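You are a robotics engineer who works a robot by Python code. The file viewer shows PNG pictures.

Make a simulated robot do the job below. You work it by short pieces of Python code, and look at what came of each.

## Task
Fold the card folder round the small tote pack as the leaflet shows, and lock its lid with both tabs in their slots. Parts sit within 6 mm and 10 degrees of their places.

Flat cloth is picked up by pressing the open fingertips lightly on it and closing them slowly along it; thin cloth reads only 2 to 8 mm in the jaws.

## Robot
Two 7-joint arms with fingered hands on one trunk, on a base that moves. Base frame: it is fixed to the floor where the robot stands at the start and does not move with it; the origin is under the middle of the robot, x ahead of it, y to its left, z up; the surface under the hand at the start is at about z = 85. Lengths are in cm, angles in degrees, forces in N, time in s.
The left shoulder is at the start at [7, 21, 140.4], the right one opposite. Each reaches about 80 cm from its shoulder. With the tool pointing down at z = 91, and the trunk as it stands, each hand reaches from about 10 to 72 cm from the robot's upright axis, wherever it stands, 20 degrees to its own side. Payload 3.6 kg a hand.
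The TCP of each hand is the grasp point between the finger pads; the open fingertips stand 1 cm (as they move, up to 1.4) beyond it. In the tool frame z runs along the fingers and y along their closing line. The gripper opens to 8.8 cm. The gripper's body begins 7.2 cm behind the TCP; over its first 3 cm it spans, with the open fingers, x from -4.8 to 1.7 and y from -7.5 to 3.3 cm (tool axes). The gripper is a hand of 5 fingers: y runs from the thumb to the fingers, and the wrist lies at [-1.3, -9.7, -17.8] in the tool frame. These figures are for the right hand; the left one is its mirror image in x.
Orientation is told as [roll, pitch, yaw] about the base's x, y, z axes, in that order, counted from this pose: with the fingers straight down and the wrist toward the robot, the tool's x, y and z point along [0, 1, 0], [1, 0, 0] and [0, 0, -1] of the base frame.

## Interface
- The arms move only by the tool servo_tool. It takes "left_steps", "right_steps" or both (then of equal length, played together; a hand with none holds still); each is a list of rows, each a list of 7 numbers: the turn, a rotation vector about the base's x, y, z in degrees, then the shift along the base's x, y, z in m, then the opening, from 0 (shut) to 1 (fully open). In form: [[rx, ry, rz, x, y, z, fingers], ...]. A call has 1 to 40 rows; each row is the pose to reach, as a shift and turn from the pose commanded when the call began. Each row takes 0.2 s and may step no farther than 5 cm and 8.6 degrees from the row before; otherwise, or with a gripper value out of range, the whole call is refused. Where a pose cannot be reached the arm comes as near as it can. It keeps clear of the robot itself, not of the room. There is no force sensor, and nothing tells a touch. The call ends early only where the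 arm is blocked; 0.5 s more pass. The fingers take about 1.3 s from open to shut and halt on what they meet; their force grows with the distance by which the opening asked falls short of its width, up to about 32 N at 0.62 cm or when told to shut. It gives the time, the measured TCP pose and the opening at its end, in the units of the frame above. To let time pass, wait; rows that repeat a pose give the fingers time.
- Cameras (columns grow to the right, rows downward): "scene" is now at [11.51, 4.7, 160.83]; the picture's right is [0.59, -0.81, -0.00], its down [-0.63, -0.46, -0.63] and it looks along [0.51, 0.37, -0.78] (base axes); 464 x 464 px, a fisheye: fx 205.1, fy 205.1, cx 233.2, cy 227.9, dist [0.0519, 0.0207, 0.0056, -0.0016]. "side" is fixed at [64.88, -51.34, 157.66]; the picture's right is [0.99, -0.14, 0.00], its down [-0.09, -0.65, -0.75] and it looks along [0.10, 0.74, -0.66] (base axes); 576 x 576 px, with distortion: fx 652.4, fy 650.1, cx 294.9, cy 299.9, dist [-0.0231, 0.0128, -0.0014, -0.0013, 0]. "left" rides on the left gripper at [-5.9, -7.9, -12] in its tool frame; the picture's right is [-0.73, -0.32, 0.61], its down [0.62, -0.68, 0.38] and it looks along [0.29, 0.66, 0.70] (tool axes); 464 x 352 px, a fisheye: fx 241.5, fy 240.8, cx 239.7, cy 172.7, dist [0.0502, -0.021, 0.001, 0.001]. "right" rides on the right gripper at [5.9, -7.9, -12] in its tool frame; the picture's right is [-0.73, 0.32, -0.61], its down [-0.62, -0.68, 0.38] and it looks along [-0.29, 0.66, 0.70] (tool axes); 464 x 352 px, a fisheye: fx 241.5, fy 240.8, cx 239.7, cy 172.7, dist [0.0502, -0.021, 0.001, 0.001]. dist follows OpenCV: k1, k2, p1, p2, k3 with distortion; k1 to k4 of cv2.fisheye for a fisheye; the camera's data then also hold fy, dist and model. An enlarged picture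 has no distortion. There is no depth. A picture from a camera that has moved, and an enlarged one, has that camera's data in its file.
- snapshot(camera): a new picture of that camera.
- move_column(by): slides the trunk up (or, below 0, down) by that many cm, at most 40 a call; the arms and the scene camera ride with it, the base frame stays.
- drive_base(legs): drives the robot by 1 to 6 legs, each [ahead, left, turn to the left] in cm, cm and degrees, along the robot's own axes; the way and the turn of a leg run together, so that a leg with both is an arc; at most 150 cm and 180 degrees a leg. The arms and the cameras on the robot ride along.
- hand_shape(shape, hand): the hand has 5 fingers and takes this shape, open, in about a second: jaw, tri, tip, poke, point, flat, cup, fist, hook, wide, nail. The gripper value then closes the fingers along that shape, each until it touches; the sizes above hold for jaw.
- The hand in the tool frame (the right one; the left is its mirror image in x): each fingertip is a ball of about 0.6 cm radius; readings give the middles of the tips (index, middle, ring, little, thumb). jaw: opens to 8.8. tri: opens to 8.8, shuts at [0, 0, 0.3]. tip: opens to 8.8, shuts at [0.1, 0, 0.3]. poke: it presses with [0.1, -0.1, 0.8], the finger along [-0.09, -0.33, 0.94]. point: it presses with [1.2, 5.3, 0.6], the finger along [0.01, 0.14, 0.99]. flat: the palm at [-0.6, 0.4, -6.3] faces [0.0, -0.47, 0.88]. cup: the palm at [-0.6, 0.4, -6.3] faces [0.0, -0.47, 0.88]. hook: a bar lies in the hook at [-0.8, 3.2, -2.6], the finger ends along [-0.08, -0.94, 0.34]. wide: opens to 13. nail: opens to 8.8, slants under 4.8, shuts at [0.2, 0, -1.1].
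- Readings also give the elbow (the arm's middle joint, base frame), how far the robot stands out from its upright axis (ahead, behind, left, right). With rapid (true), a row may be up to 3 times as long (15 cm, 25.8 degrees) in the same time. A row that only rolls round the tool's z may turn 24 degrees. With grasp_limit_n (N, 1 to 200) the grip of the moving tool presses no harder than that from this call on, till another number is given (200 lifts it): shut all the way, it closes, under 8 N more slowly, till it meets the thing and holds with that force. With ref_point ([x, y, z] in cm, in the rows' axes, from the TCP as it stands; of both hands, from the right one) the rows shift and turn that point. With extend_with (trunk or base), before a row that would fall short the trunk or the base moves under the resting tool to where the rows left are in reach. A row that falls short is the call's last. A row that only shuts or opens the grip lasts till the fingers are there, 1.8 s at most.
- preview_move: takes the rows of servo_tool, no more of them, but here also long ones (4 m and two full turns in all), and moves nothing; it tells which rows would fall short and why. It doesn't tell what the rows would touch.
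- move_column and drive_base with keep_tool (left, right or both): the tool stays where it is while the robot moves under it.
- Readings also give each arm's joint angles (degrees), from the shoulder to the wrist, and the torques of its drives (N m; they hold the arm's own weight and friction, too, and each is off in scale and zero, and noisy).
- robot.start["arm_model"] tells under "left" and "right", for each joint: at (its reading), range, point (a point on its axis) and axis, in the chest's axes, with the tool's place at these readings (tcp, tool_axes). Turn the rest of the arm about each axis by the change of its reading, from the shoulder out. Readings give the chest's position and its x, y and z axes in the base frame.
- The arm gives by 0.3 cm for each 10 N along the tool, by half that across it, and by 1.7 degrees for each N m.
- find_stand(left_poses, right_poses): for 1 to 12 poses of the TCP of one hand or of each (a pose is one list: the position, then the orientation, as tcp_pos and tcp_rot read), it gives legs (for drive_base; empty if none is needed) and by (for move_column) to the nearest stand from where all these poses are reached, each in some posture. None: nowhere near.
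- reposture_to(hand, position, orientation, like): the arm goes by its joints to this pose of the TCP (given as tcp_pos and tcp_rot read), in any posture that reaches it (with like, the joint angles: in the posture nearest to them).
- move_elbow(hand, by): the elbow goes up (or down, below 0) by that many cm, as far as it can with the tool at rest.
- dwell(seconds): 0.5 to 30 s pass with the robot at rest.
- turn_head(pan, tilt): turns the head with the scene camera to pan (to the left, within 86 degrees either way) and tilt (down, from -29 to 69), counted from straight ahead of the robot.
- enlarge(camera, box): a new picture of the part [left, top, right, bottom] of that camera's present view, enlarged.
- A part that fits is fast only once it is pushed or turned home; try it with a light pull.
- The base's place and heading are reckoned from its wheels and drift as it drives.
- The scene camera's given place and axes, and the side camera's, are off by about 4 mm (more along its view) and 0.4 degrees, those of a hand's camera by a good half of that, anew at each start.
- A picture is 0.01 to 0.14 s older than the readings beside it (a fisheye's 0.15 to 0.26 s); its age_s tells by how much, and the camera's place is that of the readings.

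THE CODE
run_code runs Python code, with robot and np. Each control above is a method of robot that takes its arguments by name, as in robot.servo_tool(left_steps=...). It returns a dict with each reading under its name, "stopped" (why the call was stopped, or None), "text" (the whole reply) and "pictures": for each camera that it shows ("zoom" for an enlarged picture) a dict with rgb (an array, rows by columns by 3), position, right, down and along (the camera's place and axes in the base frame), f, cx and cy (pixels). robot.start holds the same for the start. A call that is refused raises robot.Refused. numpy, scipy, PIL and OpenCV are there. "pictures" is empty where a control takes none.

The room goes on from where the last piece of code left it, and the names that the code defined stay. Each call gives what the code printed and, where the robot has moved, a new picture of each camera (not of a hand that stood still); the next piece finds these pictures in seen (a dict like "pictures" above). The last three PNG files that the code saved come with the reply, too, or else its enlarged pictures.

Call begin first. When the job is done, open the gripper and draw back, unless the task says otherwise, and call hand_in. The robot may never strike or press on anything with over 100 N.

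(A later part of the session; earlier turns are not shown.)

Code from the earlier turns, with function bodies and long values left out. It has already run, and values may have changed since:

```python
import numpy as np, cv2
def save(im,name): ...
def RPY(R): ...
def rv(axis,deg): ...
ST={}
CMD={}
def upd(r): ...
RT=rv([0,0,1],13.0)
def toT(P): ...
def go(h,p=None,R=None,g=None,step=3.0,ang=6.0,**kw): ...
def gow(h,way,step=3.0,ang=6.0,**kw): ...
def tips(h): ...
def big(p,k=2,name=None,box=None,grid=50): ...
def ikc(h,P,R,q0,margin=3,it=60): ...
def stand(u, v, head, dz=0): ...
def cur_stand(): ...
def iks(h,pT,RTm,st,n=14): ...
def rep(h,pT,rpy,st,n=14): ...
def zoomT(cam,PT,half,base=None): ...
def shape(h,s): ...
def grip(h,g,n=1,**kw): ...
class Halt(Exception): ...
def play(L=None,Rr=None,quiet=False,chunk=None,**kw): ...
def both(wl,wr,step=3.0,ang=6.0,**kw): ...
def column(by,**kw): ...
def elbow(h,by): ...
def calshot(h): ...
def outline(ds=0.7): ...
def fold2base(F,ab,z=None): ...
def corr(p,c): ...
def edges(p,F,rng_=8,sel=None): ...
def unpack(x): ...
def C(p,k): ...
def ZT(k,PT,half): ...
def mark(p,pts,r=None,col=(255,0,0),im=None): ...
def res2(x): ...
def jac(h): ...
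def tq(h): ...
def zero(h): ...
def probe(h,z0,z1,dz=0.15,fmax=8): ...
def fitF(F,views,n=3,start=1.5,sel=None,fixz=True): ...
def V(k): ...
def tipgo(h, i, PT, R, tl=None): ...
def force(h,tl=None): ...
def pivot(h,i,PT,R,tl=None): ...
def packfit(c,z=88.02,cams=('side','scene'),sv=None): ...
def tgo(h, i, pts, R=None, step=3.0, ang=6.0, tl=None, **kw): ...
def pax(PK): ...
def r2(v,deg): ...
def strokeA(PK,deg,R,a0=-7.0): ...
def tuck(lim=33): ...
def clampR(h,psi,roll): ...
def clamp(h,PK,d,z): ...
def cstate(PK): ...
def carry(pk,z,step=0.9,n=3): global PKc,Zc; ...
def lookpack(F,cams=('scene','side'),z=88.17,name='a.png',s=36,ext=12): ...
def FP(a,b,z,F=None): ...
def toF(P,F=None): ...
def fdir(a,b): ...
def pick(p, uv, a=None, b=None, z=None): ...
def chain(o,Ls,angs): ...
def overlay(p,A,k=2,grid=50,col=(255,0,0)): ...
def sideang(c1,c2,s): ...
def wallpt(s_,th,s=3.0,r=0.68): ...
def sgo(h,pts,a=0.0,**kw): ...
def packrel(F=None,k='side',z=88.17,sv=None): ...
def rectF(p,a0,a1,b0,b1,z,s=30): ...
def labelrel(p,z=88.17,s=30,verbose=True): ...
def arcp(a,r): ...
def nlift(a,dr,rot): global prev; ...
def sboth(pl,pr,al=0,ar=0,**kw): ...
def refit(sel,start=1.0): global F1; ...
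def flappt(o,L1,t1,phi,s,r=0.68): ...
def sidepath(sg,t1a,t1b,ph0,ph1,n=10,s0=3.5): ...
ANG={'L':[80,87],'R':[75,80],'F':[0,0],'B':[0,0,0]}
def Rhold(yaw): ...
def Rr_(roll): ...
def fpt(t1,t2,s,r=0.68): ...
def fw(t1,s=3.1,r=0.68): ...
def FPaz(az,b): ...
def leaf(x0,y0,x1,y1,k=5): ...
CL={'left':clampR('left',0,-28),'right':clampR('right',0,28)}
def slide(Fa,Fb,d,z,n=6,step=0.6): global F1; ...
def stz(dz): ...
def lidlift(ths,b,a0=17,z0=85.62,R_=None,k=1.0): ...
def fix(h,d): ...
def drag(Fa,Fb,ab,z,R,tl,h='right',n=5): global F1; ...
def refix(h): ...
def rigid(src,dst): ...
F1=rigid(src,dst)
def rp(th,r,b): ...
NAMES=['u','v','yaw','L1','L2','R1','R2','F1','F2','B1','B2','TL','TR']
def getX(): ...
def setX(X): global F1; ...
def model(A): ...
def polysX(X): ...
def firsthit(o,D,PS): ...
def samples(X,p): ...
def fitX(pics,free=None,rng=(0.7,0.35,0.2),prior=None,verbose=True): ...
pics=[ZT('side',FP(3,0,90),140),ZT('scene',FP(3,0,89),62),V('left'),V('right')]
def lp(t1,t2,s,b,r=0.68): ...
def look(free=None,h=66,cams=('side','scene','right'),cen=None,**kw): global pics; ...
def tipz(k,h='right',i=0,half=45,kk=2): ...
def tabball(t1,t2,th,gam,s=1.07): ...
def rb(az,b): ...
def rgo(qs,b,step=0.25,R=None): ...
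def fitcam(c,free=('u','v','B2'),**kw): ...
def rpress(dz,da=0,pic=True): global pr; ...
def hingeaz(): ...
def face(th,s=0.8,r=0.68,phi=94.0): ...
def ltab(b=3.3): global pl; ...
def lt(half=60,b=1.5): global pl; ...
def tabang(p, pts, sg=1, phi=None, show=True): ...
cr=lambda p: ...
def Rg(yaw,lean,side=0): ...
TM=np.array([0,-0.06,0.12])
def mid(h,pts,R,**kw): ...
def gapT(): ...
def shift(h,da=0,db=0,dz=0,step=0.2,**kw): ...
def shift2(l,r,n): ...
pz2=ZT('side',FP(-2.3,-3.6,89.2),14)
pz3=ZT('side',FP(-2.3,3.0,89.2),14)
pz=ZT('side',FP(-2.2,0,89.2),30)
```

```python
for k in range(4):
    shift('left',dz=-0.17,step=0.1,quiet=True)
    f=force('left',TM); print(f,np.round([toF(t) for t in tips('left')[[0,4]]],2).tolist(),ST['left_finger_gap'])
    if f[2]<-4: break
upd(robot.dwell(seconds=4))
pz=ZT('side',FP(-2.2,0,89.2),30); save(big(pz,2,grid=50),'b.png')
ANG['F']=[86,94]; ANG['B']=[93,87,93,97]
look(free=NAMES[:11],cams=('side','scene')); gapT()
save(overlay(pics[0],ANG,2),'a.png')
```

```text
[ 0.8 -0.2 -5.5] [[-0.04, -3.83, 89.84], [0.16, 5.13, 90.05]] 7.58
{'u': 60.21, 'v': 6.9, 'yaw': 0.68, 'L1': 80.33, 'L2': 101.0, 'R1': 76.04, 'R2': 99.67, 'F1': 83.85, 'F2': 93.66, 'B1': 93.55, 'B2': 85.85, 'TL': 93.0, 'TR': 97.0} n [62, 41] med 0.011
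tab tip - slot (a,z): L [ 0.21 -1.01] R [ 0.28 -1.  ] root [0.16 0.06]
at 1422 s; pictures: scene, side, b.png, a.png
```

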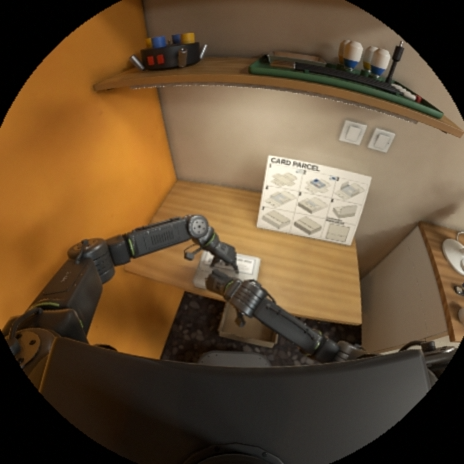

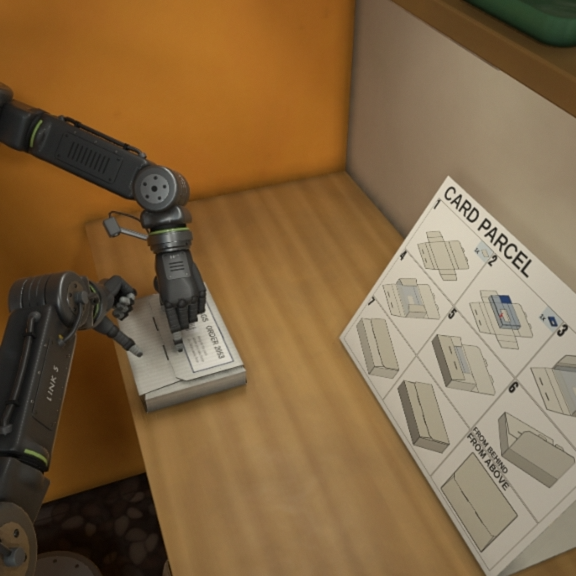

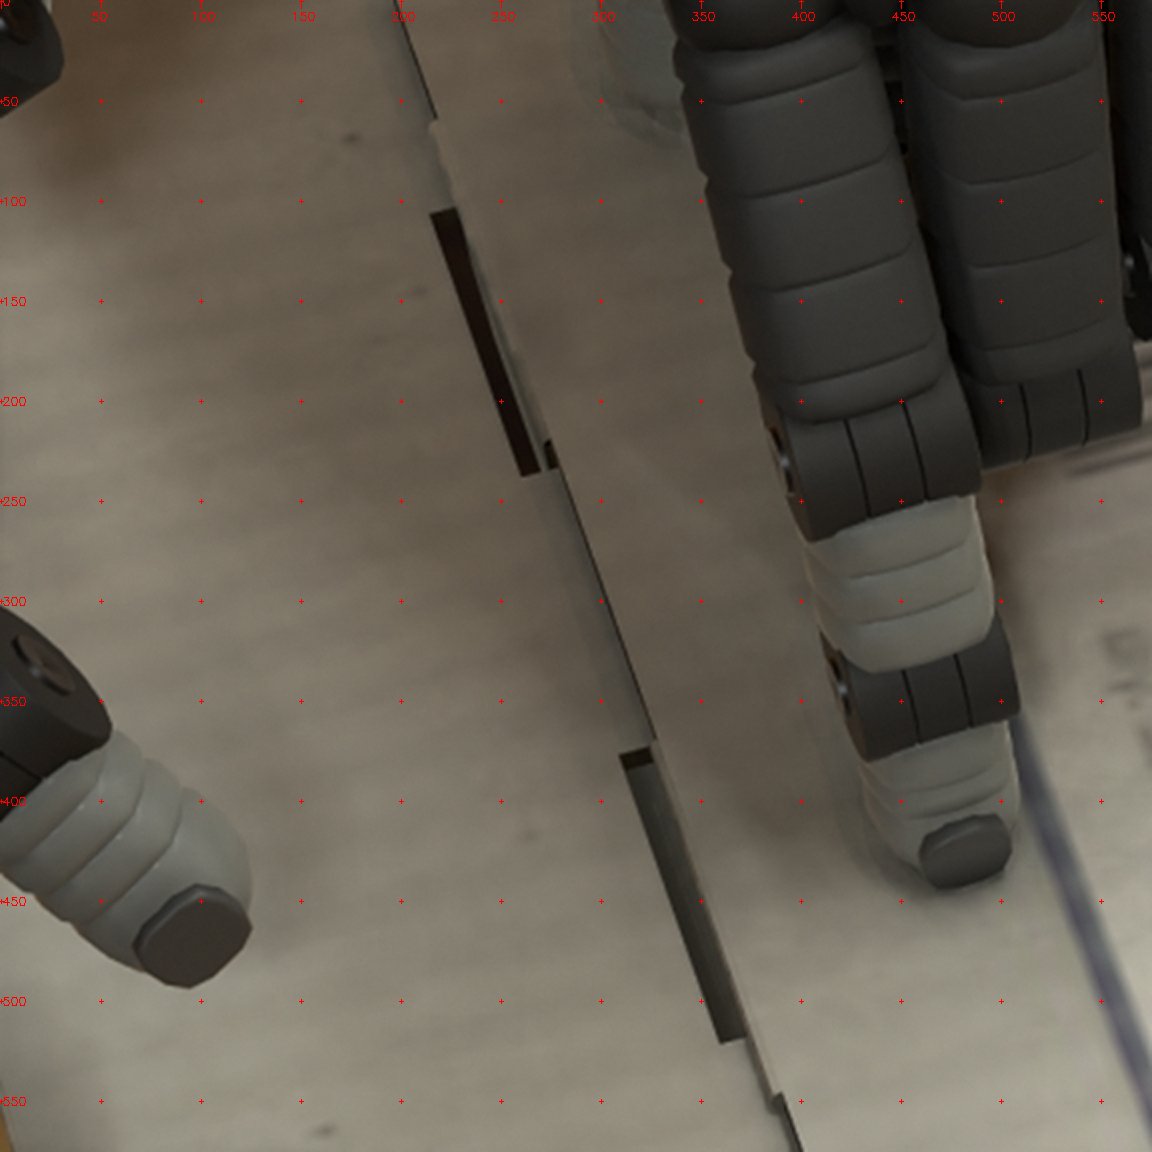

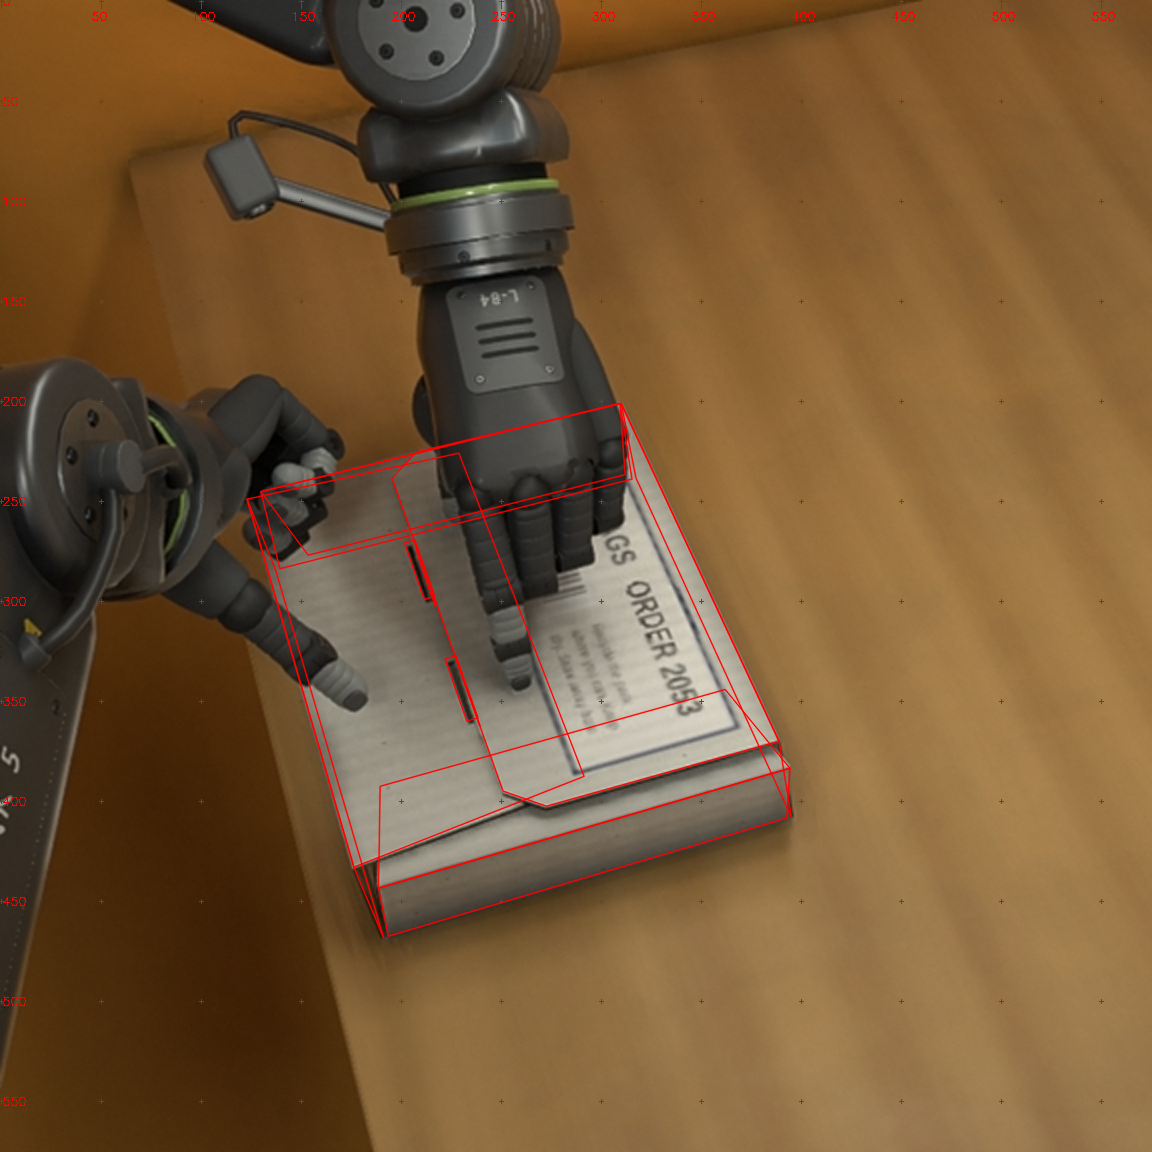

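```python
print('L slot',pick(pz,(260.5,238),b=1.66),'L tab root',pick(pz,(271,221),b=1.81))
pzs=[]
shift('left',dz=0.55,step=0.1)
print(force('left',TM),np.round([toF(t) for t in tips('left')[[0,4]]],2).tolist())
upd(robot.dwell(seconds=1))
pz=ZT('side',FP(-2.2,0,89.2),30); save(big(pz,2,grid=50),'b.png')
```

```text
L slot [-2.67  1.66 88.98] L tab root [-2.44  1.81 89.13]
left T [60.07  6.98 90.42] err [0.07 0.12 0.08] 0.4deg gap 7.93 elbowT [ 40.5  32.9 117.6] q [54.9, 29.2, -83.4, 79.8, 98.2, -56.9, -62.8]
[ 0.  -0.3  1.1] [[-0.24, -4.52, 90.16], [-0.2, 5.21, 90.32]]
at 1427 s; pictures: scene, left, side, b.png
```

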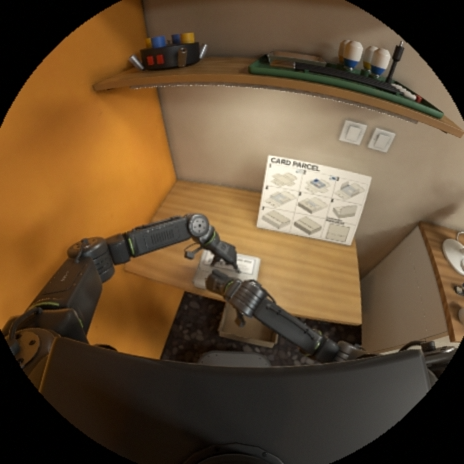

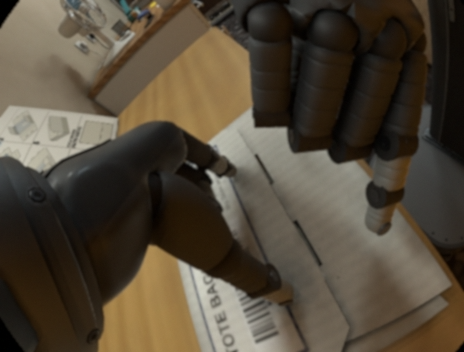

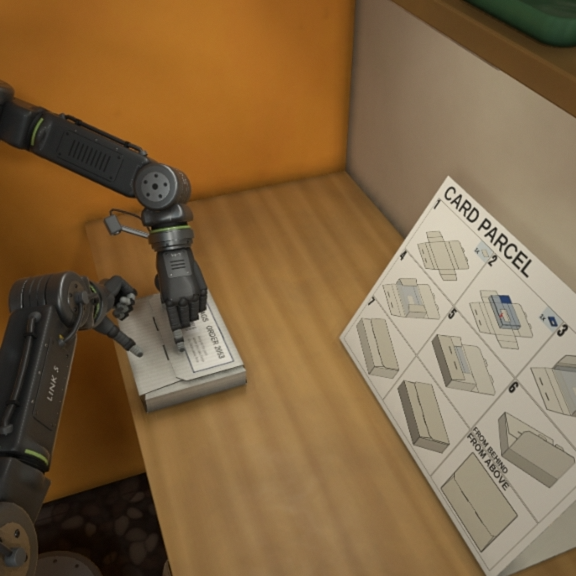

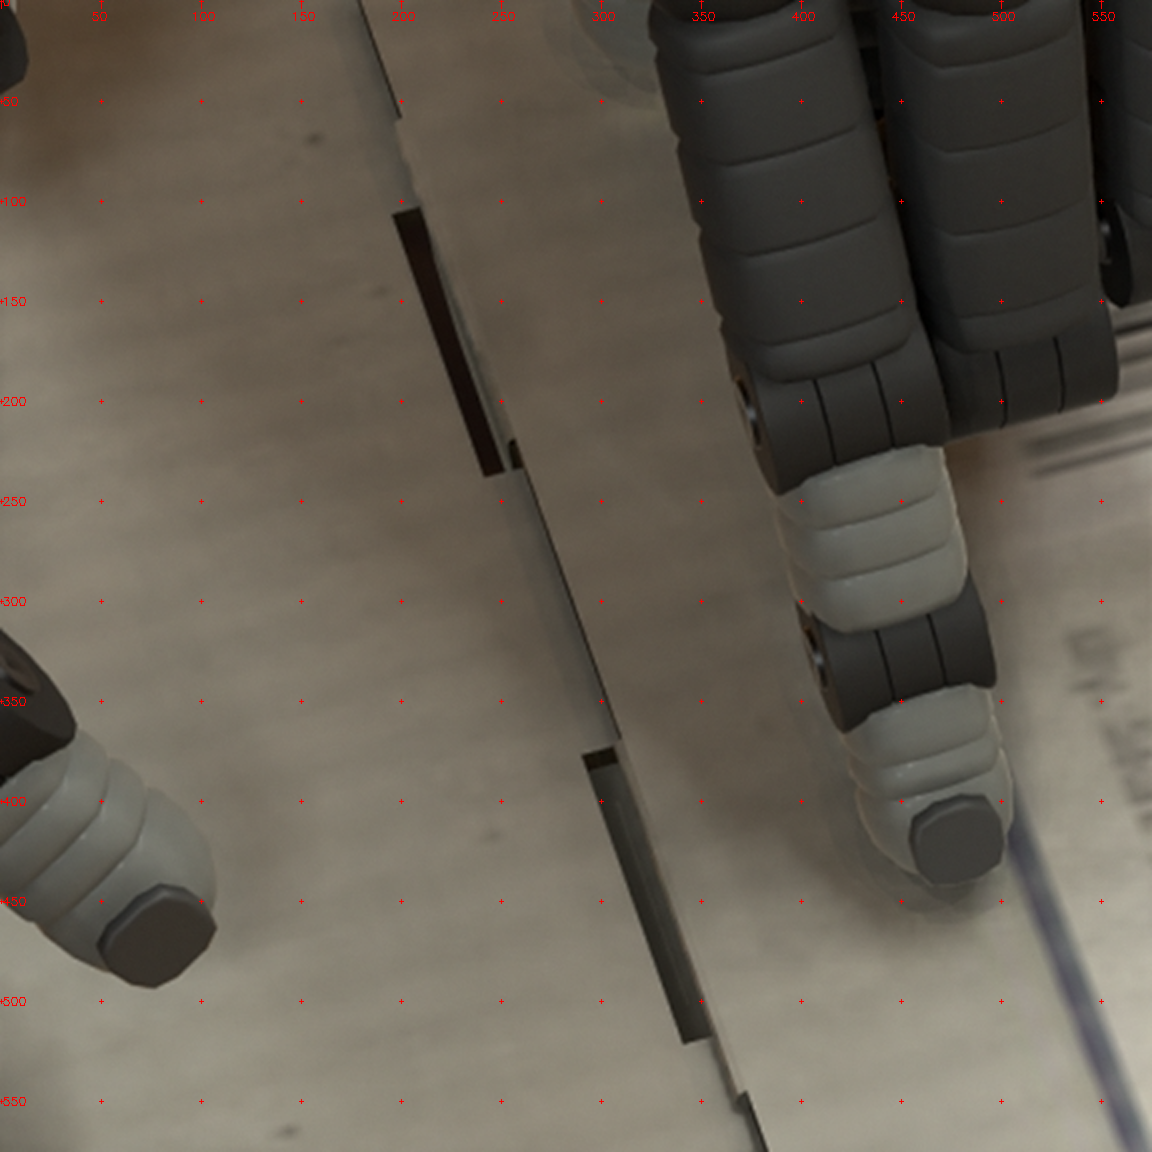

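```python
shift('left',dz=1.0,step=0.3,quiet=True)
P=toT(CMD['left'][0]); go('left',P+[3,8,7],None,1.0)
gow('right',[(FP(-9,-4,97),None,1.0),(FP(-6,-20,99),Rg(90,10),1.0)])
elbow('right',-10)
upd(robot.dwell(seconds=3))
look(free=NAMES[:11],cams=('side','scene')); gapT()
save(big(pics[0],2,grid=50),'a.png'); save(big(pics[1],2,grid=50),'b.png')
```

```text
left T [62.87 14.85 98.43] err [-0.13 -0.01  0.09] 0.4deg gap 7.96 elbowT [ 38.8  36.3 119.8] q [56.8, 36.3, -69.6, 80.6, 100.4, -72.7, -66.5]
right T [ 54.72 -13.34  98.96] err [ 0.27 -0.17 -0.04] 0.2deg gap 8.31 elbowT [ 36.7 -47.3 113.8] q [2.0, 51.6, -27.2, 132.7, 58.0, -63.9, -35.3]
right T [ 54.56 -13.34  98.78] err [ 0.11 -0.17 -0.22] 0.2deg gap 8.31 elbowT [ 32.1 -41.8 107.6] q [-6.3, 35.0, -12.7, 132.6, 54.4, -79.2, -46.1]
{'u': 60.31, 'v': 6.94, 'yaw': 0.62, 'L1': 81.32, 'L2': 102.32, 'R1': 74.87, 'R2': 100.46, 'F1': 82.07, 'F2': 95.16, 'B1': 94.41, 'B2': 85.37, 'TL': 93.0, 'TR': 97.0} n [64, 86] med 0.013
tab tip - slot (a,z): L [ 0.27 -1.11] R [ 0.35 -1.1 ] root [ 0.22 -0.04]
at 1443 s; pictures: scene, right, left, side, a.png, b.png
```

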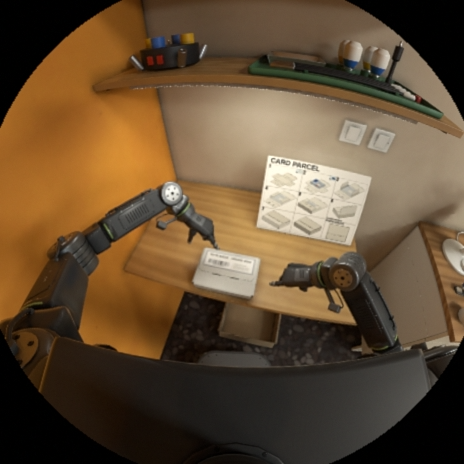

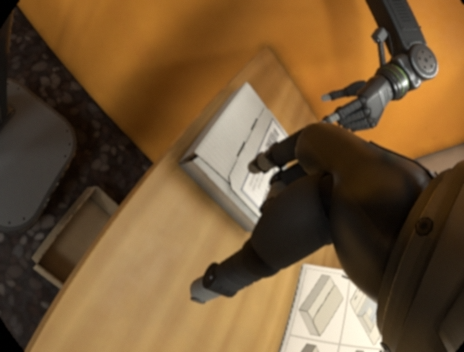

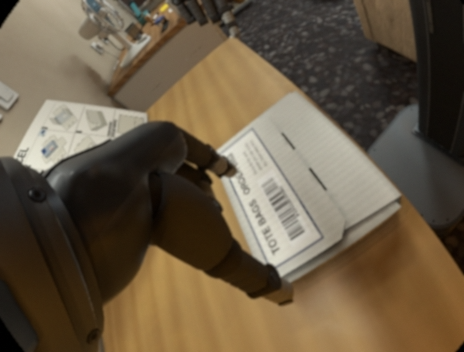

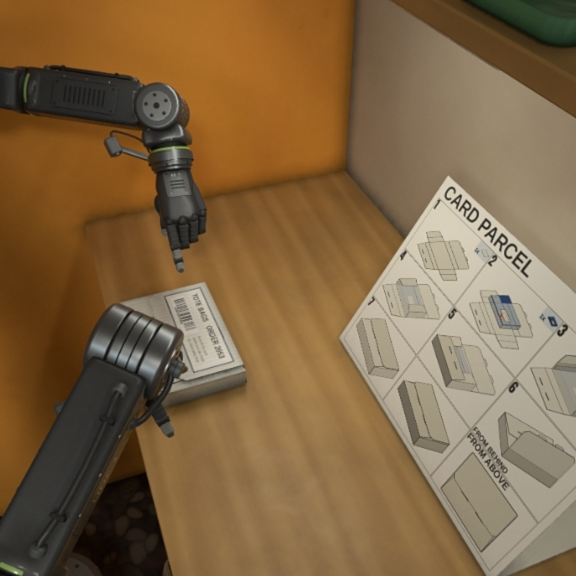

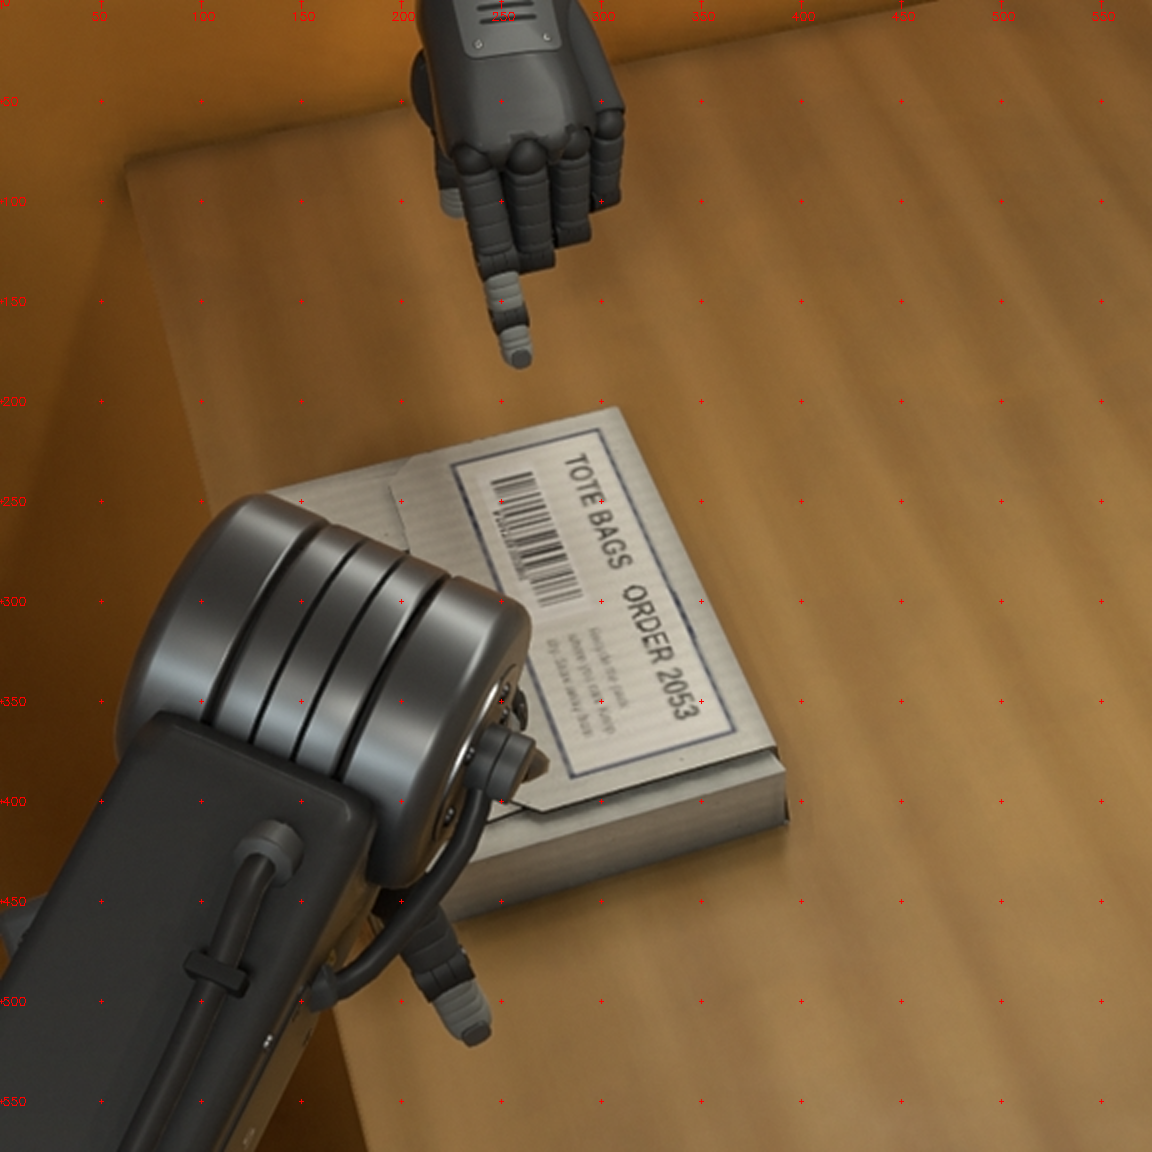

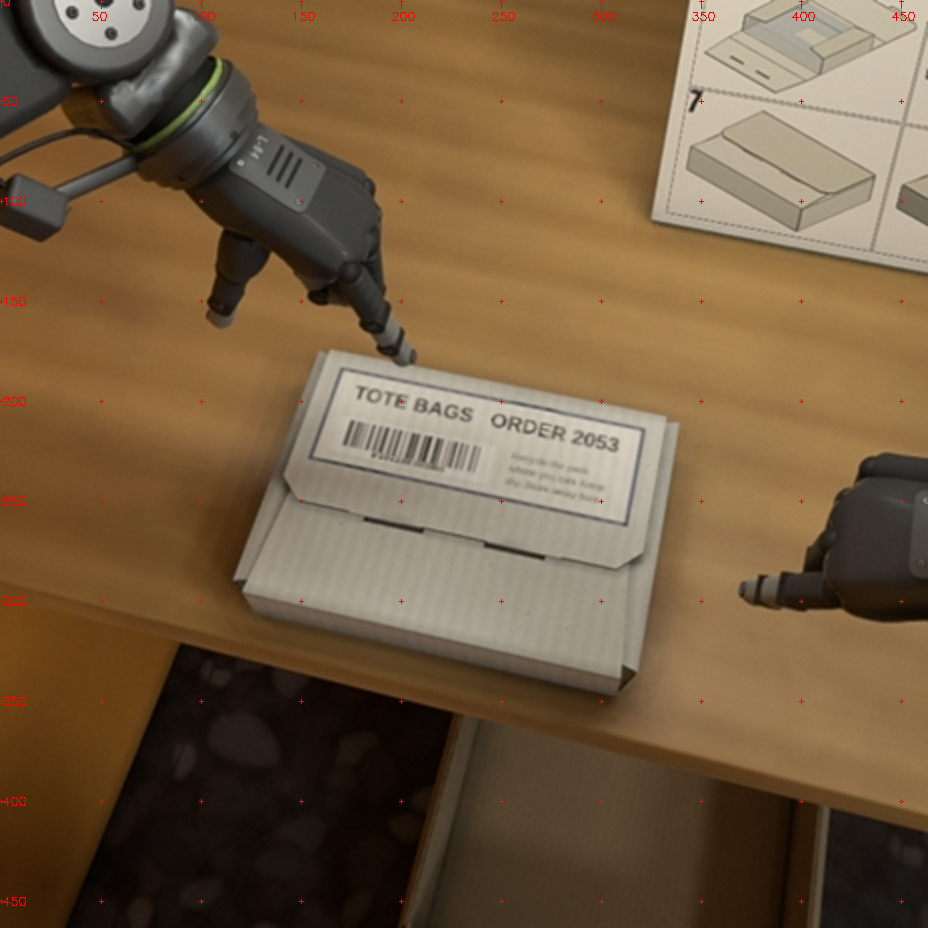

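```python
import dis
print({h:(np.round(RPY(RT.T@CL[h][0]),1),CL[h][1:]) for h in CL})
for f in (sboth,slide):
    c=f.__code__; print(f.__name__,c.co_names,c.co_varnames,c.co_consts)
dis.dis(sboth)
```

```text
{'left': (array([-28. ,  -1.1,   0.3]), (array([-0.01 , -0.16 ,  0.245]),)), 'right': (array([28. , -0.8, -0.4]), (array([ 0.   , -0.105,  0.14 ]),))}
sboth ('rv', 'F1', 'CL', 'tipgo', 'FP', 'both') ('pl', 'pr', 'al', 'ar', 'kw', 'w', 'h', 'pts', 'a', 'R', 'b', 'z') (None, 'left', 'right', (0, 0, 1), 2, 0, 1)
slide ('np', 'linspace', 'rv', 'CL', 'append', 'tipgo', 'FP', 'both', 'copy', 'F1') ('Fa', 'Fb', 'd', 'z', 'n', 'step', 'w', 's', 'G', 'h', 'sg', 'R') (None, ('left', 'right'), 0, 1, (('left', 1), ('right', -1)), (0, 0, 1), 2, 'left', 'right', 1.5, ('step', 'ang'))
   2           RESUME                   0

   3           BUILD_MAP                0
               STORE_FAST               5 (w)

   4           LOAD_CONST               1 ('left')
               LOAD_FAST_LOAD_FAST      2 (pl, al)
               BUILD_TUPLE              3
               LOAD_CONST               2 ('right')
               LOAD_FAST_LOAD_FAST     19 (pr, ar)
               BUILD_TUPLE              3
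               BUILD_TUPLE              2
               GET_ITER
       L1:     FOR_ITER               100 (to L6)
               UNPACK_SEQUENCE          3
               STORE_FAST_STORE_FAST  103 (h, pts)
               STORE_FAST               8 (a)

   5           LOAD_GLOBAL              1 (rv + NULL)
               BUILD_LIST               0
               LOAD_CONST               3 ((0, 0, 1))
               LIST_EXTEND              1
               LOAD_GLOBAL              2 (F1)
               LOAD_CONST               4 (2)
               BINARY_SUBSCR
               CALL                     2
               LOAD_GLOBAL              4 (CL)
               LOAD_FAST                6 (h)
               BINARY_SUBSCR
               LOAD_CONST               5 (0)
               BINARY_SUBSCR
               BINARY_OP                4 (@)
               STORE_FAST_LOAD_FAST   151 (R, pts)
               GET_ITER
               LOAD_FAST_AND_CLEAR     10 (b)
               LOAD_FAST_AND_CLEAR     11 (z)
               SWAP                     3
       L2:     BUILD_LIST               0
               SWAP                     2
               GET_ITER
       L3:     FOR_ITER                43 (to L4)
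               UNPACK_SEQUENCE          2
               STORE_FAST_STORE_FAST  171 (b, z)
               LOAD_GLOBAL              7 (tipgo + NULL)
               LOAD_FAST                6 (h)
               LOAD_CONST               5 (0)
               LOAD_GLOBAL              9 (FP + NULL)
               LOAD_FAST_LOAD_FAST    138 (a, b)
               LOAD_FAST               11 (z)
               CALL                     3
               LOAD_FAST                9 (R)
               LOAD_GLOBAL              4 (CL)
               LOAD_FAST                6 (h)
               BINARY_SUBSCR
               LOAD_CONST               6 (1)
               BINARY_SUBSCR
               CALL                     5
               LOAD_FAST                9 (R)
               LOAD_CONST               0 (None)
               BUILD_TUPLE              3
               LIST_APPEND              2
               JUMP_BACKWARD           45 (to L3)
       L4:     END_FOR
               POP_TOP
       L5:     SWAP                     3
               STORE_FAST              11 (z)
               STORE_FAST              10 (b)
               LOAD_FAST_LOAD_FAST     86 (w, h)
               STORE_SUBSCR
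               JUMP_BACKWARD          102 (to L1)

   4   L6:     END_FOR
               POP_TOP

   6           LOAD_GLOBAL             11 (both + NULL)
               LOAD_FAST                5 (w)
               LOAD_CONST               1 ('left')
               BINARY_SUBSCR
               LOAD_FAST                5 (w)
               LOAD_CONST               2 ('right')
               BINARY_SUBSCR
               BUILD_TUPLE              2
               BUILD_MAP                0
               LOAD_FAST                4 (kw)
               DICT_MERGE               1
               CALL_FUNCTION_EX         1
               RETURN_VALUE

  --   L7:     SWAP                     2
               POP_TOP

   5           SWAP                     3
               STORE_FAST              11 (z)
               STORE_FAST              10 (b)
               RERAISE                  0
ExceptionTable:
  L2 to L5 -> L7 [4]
at 1443 s; pictures: none, as the robot has not moved
```

```python
RL=rv([0,0,1],F1[2])@CL['left'][0]; RR=rv([0,0,1],F1[2])@CL['right'][0]
both([(None,None,0.8),(None,None,1.0)],[(None,None,0.8),(None,None,1.0)])
st=cur_stand()
for h,p,R in [('left',FP(0,10.3,87.8),RL),('right',FP(0,-10.3,87.8),RR),('left',[68.4,22.2,87.8],RL),('right',[68.4,1.6,87.8],RR)]:
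    rep(h,p,RT.T@R,st)
go('right',FP(0,-16,96),RR,1.0)
go('left',FP(1,12,98),Rg(-45,0),1.0)
go('left',FP(0,14,95),RL,1.0)
elbow('right',-8)
```

```text
left T [62.8  14.69 98.28] err [-0.19 -0.17 -0.06] 0.4deg gap 7.71 elbowT [ 38.3  35.  117.6] q [51.1, 34.1, -59.9, 80.5, 94.0, -78.1, -65.8]
right T [ 54.5  -13.44  98.88] err [ 0.06 -0.26 -0.12] 0.2deg gap 8.18 elbowT [ 31.9 -41.8 107.8] q [-6.3, 35.1, -12.7, 132.7, 54.4, -79.2, -46.0]
left [60.2 17.2 87.8] [-28.  -1.   1.] 12 elbow [ 26.  10. 104.] [ 33.  41. 121.] q [  4. -16.  24.  97.  27. -76. -31.] [  58.   51. -106.   97.    6.  -14.  105.]
right [60.4 -3.4 87.8] [28. -1.  0.] 11 elbow [ 42. -40. 110.] [ 22. -16. 105.] q [ 21.  39. -68. 109.  -6. -52. 101.] [-16. -20.   1. 109.   5. -52.   6.]
left [68.4 22.2 87.8] [-28.  -1.   1.] 14 elbow [ 38.  11. 109.] [ 35.  39. 119.] q [ 30. -19.  49.  74.  12. -77. -46.] [ 54.  44. -92.  74.  93. -13.  14.]
right [68.4  1.6 87.8] [28. -1.  0.] 9 elbow [ 52. -34. 115.] [ 30. -14. 104.] q [ 49.  30. -92.  91.   4. -46. 116.] [  1. -20.   1.  91.  -1. -50.  13.]
right T [60.38 -9.07 95.99] err [-0.11 -0.02 -0.01] 0.4deg gap 8.18 elbowT [ 25.5 -31.9 103.5] q [-13.7, 12.6, -11.5, 127.0, 11.5, -65.1, 38.7]
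left T [61.08 19.12 98.22] err [-0.11  0.17  0.22] 0.4deg gap 7.71 elbowT [ 27.4  34.9 109.7] q [19.7, 35.7, -26.0, 106.7, 57.3, -72.3, -24.5]
left T [60.08 21.12 95.08] err [-0.08  0.18  0.08] 0.2deg gap 7.71 elbowT [ 20.8  28.8 105.1] q [1.2, 24.0, -4.5, 106.5, 49.4, -64.8, 7.0]
right T [60.27 -8.98 96.01] err [-0.22  0.08  0.01] 0.3deg gap 8.18 elbowT [ 23.3 -26.7 103.2] q [-15.1, 1.1, -4.9, 126.8, 11.4, -67.5, 25.7]
at 1478 s; pictures: scene, right, left, side
```

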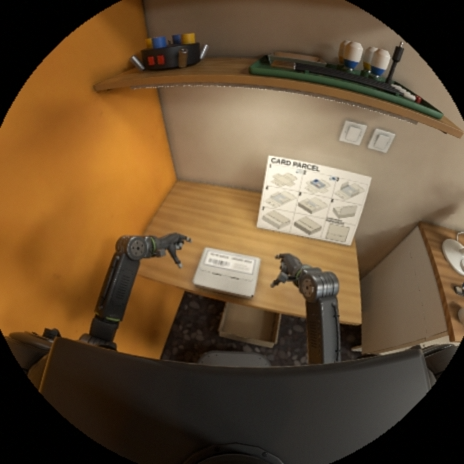

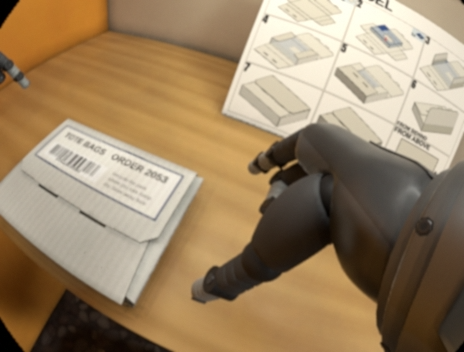

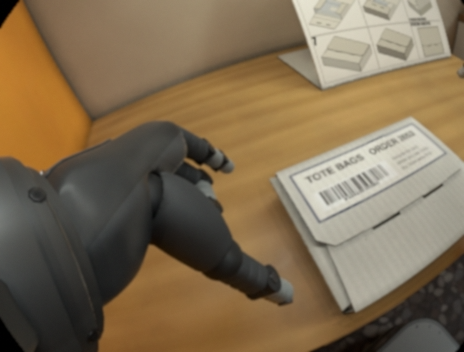

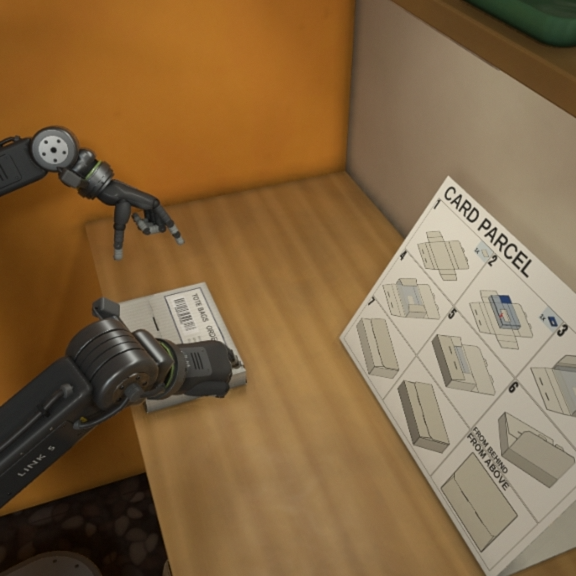

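```python
for h in('left','right'):
    grip(h,0.7); grip(h,1.0)
    print(h,ST[h+'_finger_gap'],ST[h+'_fingertips'][0],ST[h+'_fingertips'][4])
sboth([(12.6,92),(12.3,87.6)],[(-12.6,92),(-12.3,87.6)],step=1.5)
for h in('left','right'): print(h,np.round([toF(t) for t in tips(h)[[0,4]]],2).tolist())
ps=ZT('scene',FP(0,0,88),62); save(big(ps,2,grid=50),'a.png')
```

```text
left 7.58 [-0.03, 4.95, 0.19] [0.04, -4.96, 0.14]
right 8.09 [0.16, 4.8, 0.15] [0.08, -4.97, 0.1]
left T [60.13 19.48 87.9 ] err [-0.2   0.12  0.09] 0.2deg gap 7.58 elbowT [ 20.6  26.3 104.5] q [0.0, 20.2, -8.0, 95.5, 48.6, -54.6, -0.7]
right T [60.6  -5.46 87.61] err [ 0.05 -0.04 -0.12] 0.5deg gap 8.09 elbowT [ 26.2 -31.  103.4] q [-11.6, 11.8, -19.8, 109.9, 4.5, -49.3, 44.2]
left [[4.91, 12.46, 87.85], [-5.0, 12.48, 87.65]]
right [[4.96, -12.24, 87.59], [-4.81, -12.24, 87.52]]
at 1497 s; pictures: scene, right, left, side, a.png
```

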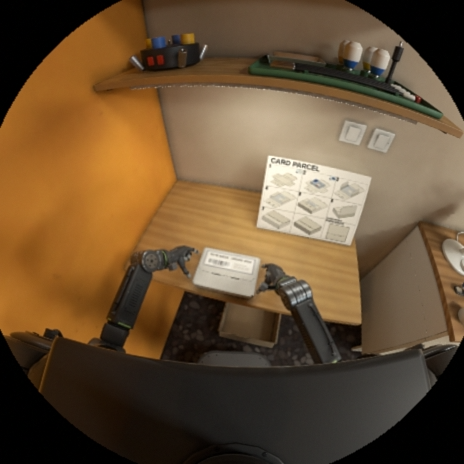

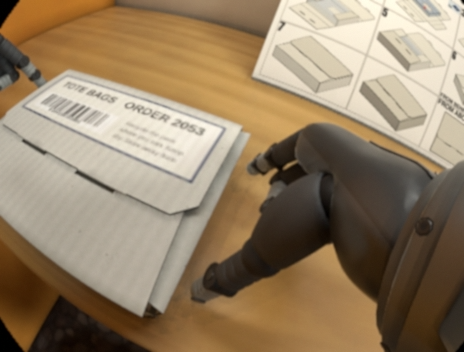

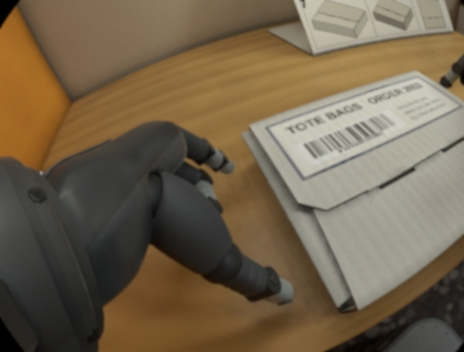

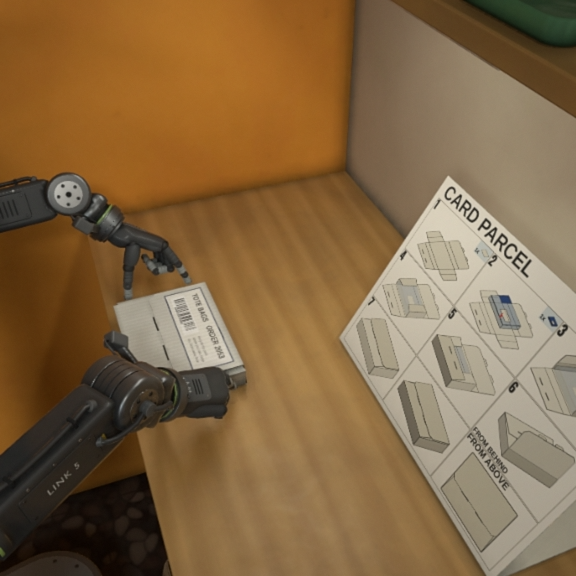

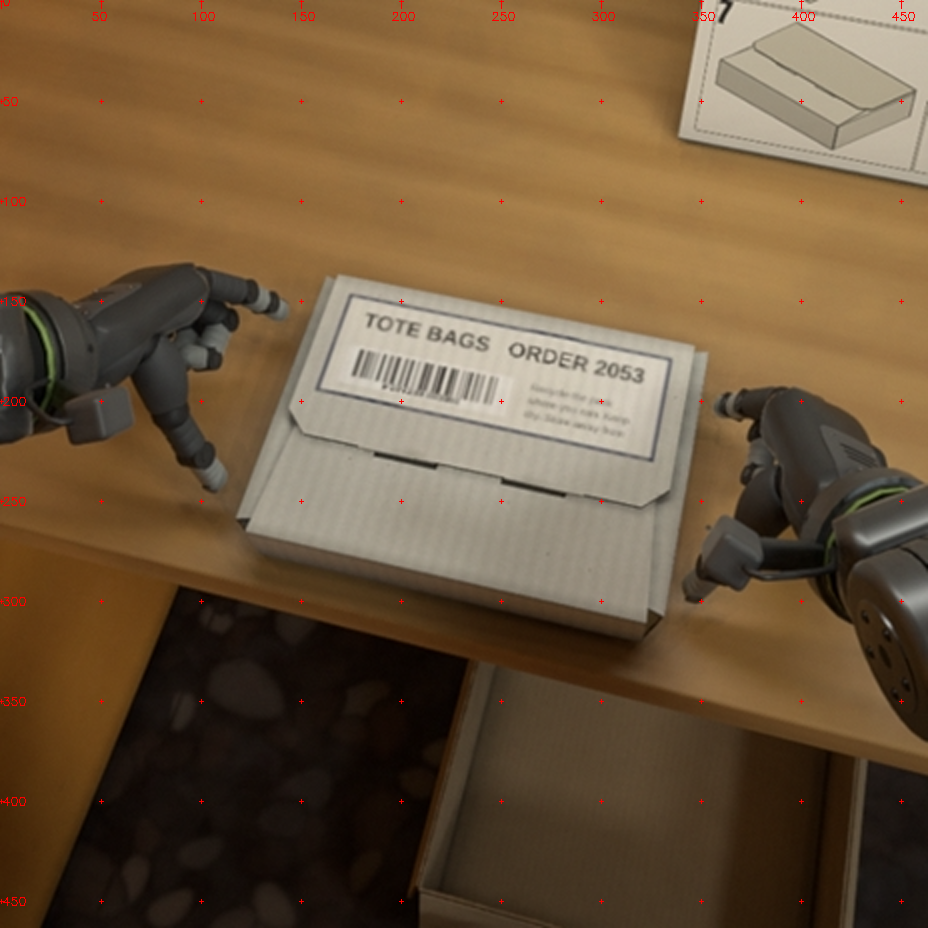

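```python
zero('left'); zero('right')
sboth([(11.2,87.6)],[(-11.2,87.6)],step=0.4,quiet=True)
for d in(10.8,10.5,10.3):
    sboth([(d,87.6)],[(-d,87.6)],step=0.15,quiet=True)
    print(d,force('left',TM),force('right',TM),[np.round([toF(t) for t in tips(h)[[0,4]]],2).tolist() for h in('left','right')])
ps=ZT('scene',FP(0,0,88),62); save(big(ps,2,grid=50),'a.png')
```

```text
10.8 [ 0.7 -0.9 -0.3] [ 1.2  3.1 -1.5] [[[5.03, 10.96, 87.91], [-4.88, 10.98, 87.71]], [[4.92, -10.89, 87.52], [-4.95, -10.84, 87.49]]]
10.5 [ 0.4 -1.6 -0.1] [-0.9  0.2  1.5] [[[4.98, 10.75, 87.83], [-4.89, 10.75, 87.71]], [[5.09, -10.72, 87.61], [-4.61, -10.67, 87.56]]]
10.3 [ 1.  -4.2 -0.5] [ 0.2  5.2 -1. ] [[[5.22, 10.58, 87.85], [-4.45, 10.68, 87.59]], [[5.01, -10.57, 87.53], [-4.53, -10.62, 87.52]]]
at 1505 s; pictures: scene, right, left, side, a.png
```

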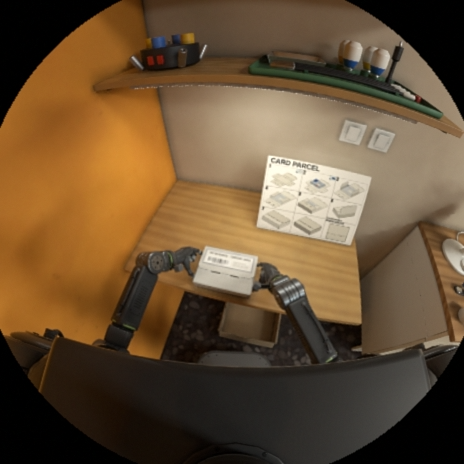

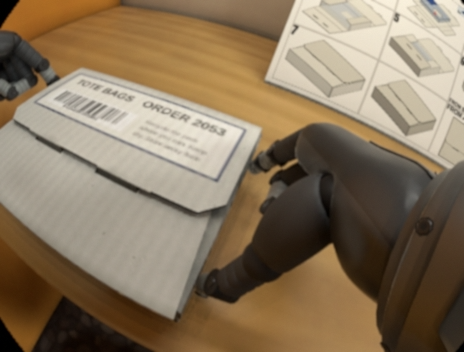

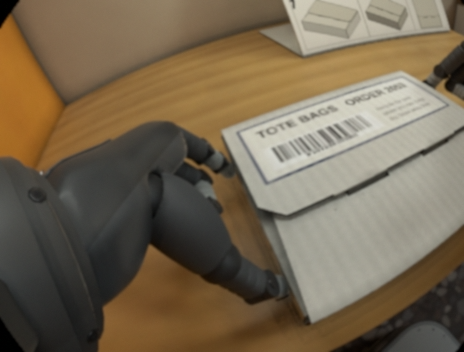

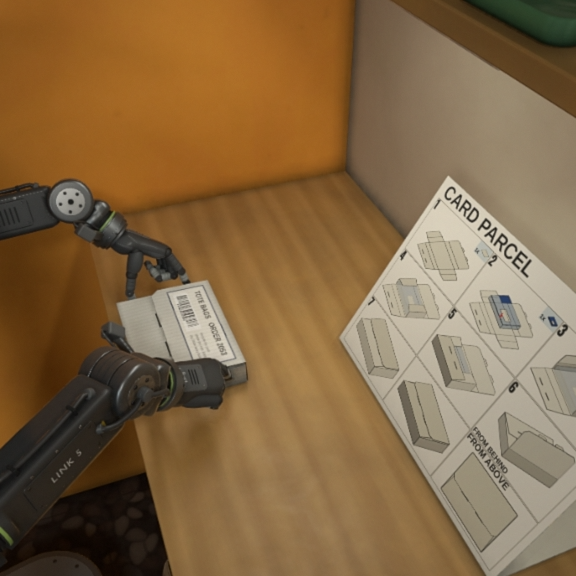

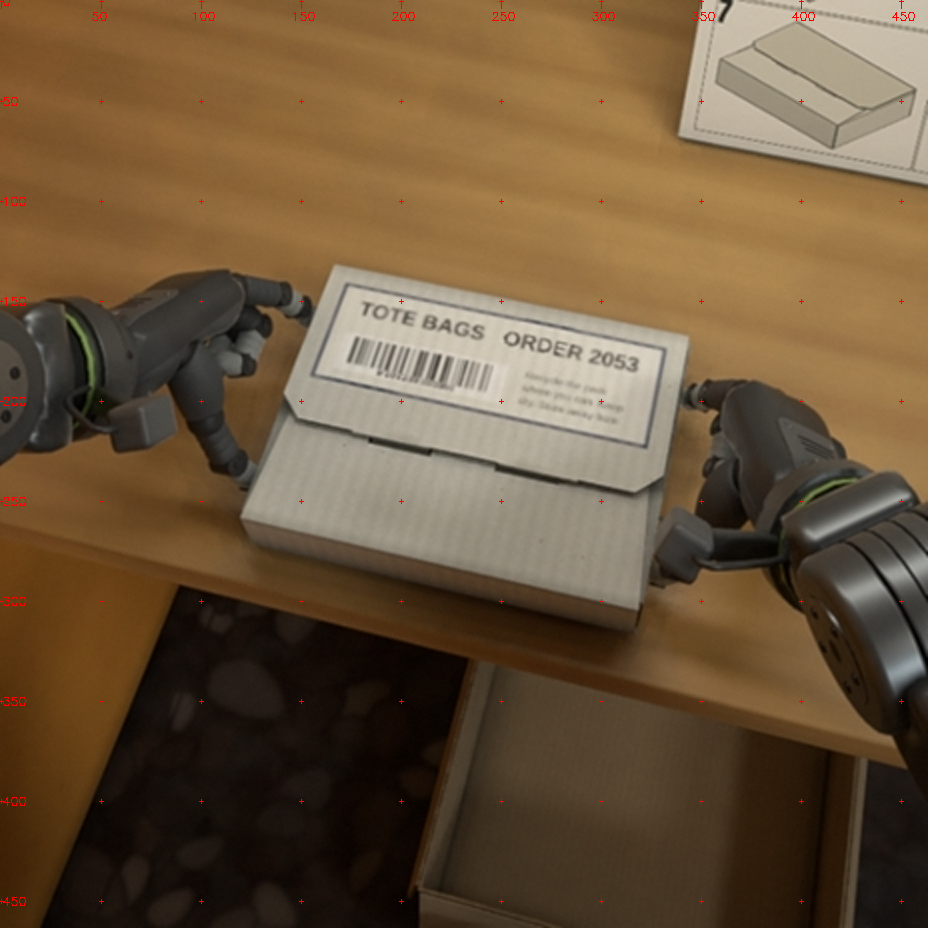

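```python
pz=ZT('side',FP(-2.0,3,89.4),26); save(big(pz,2,grid=50),'a.png')
pr=ZT('right',FP(-2.0,-4,89.2),80); save(big(pr,2,grid=50),'b.png')
pl=ZT('left',FP(-2.0,4,89.2),80); save(big(pl,2,grid=50),'c.png')
```

```text
at 1509 s; pictures: a.png, b.png, c.png
```

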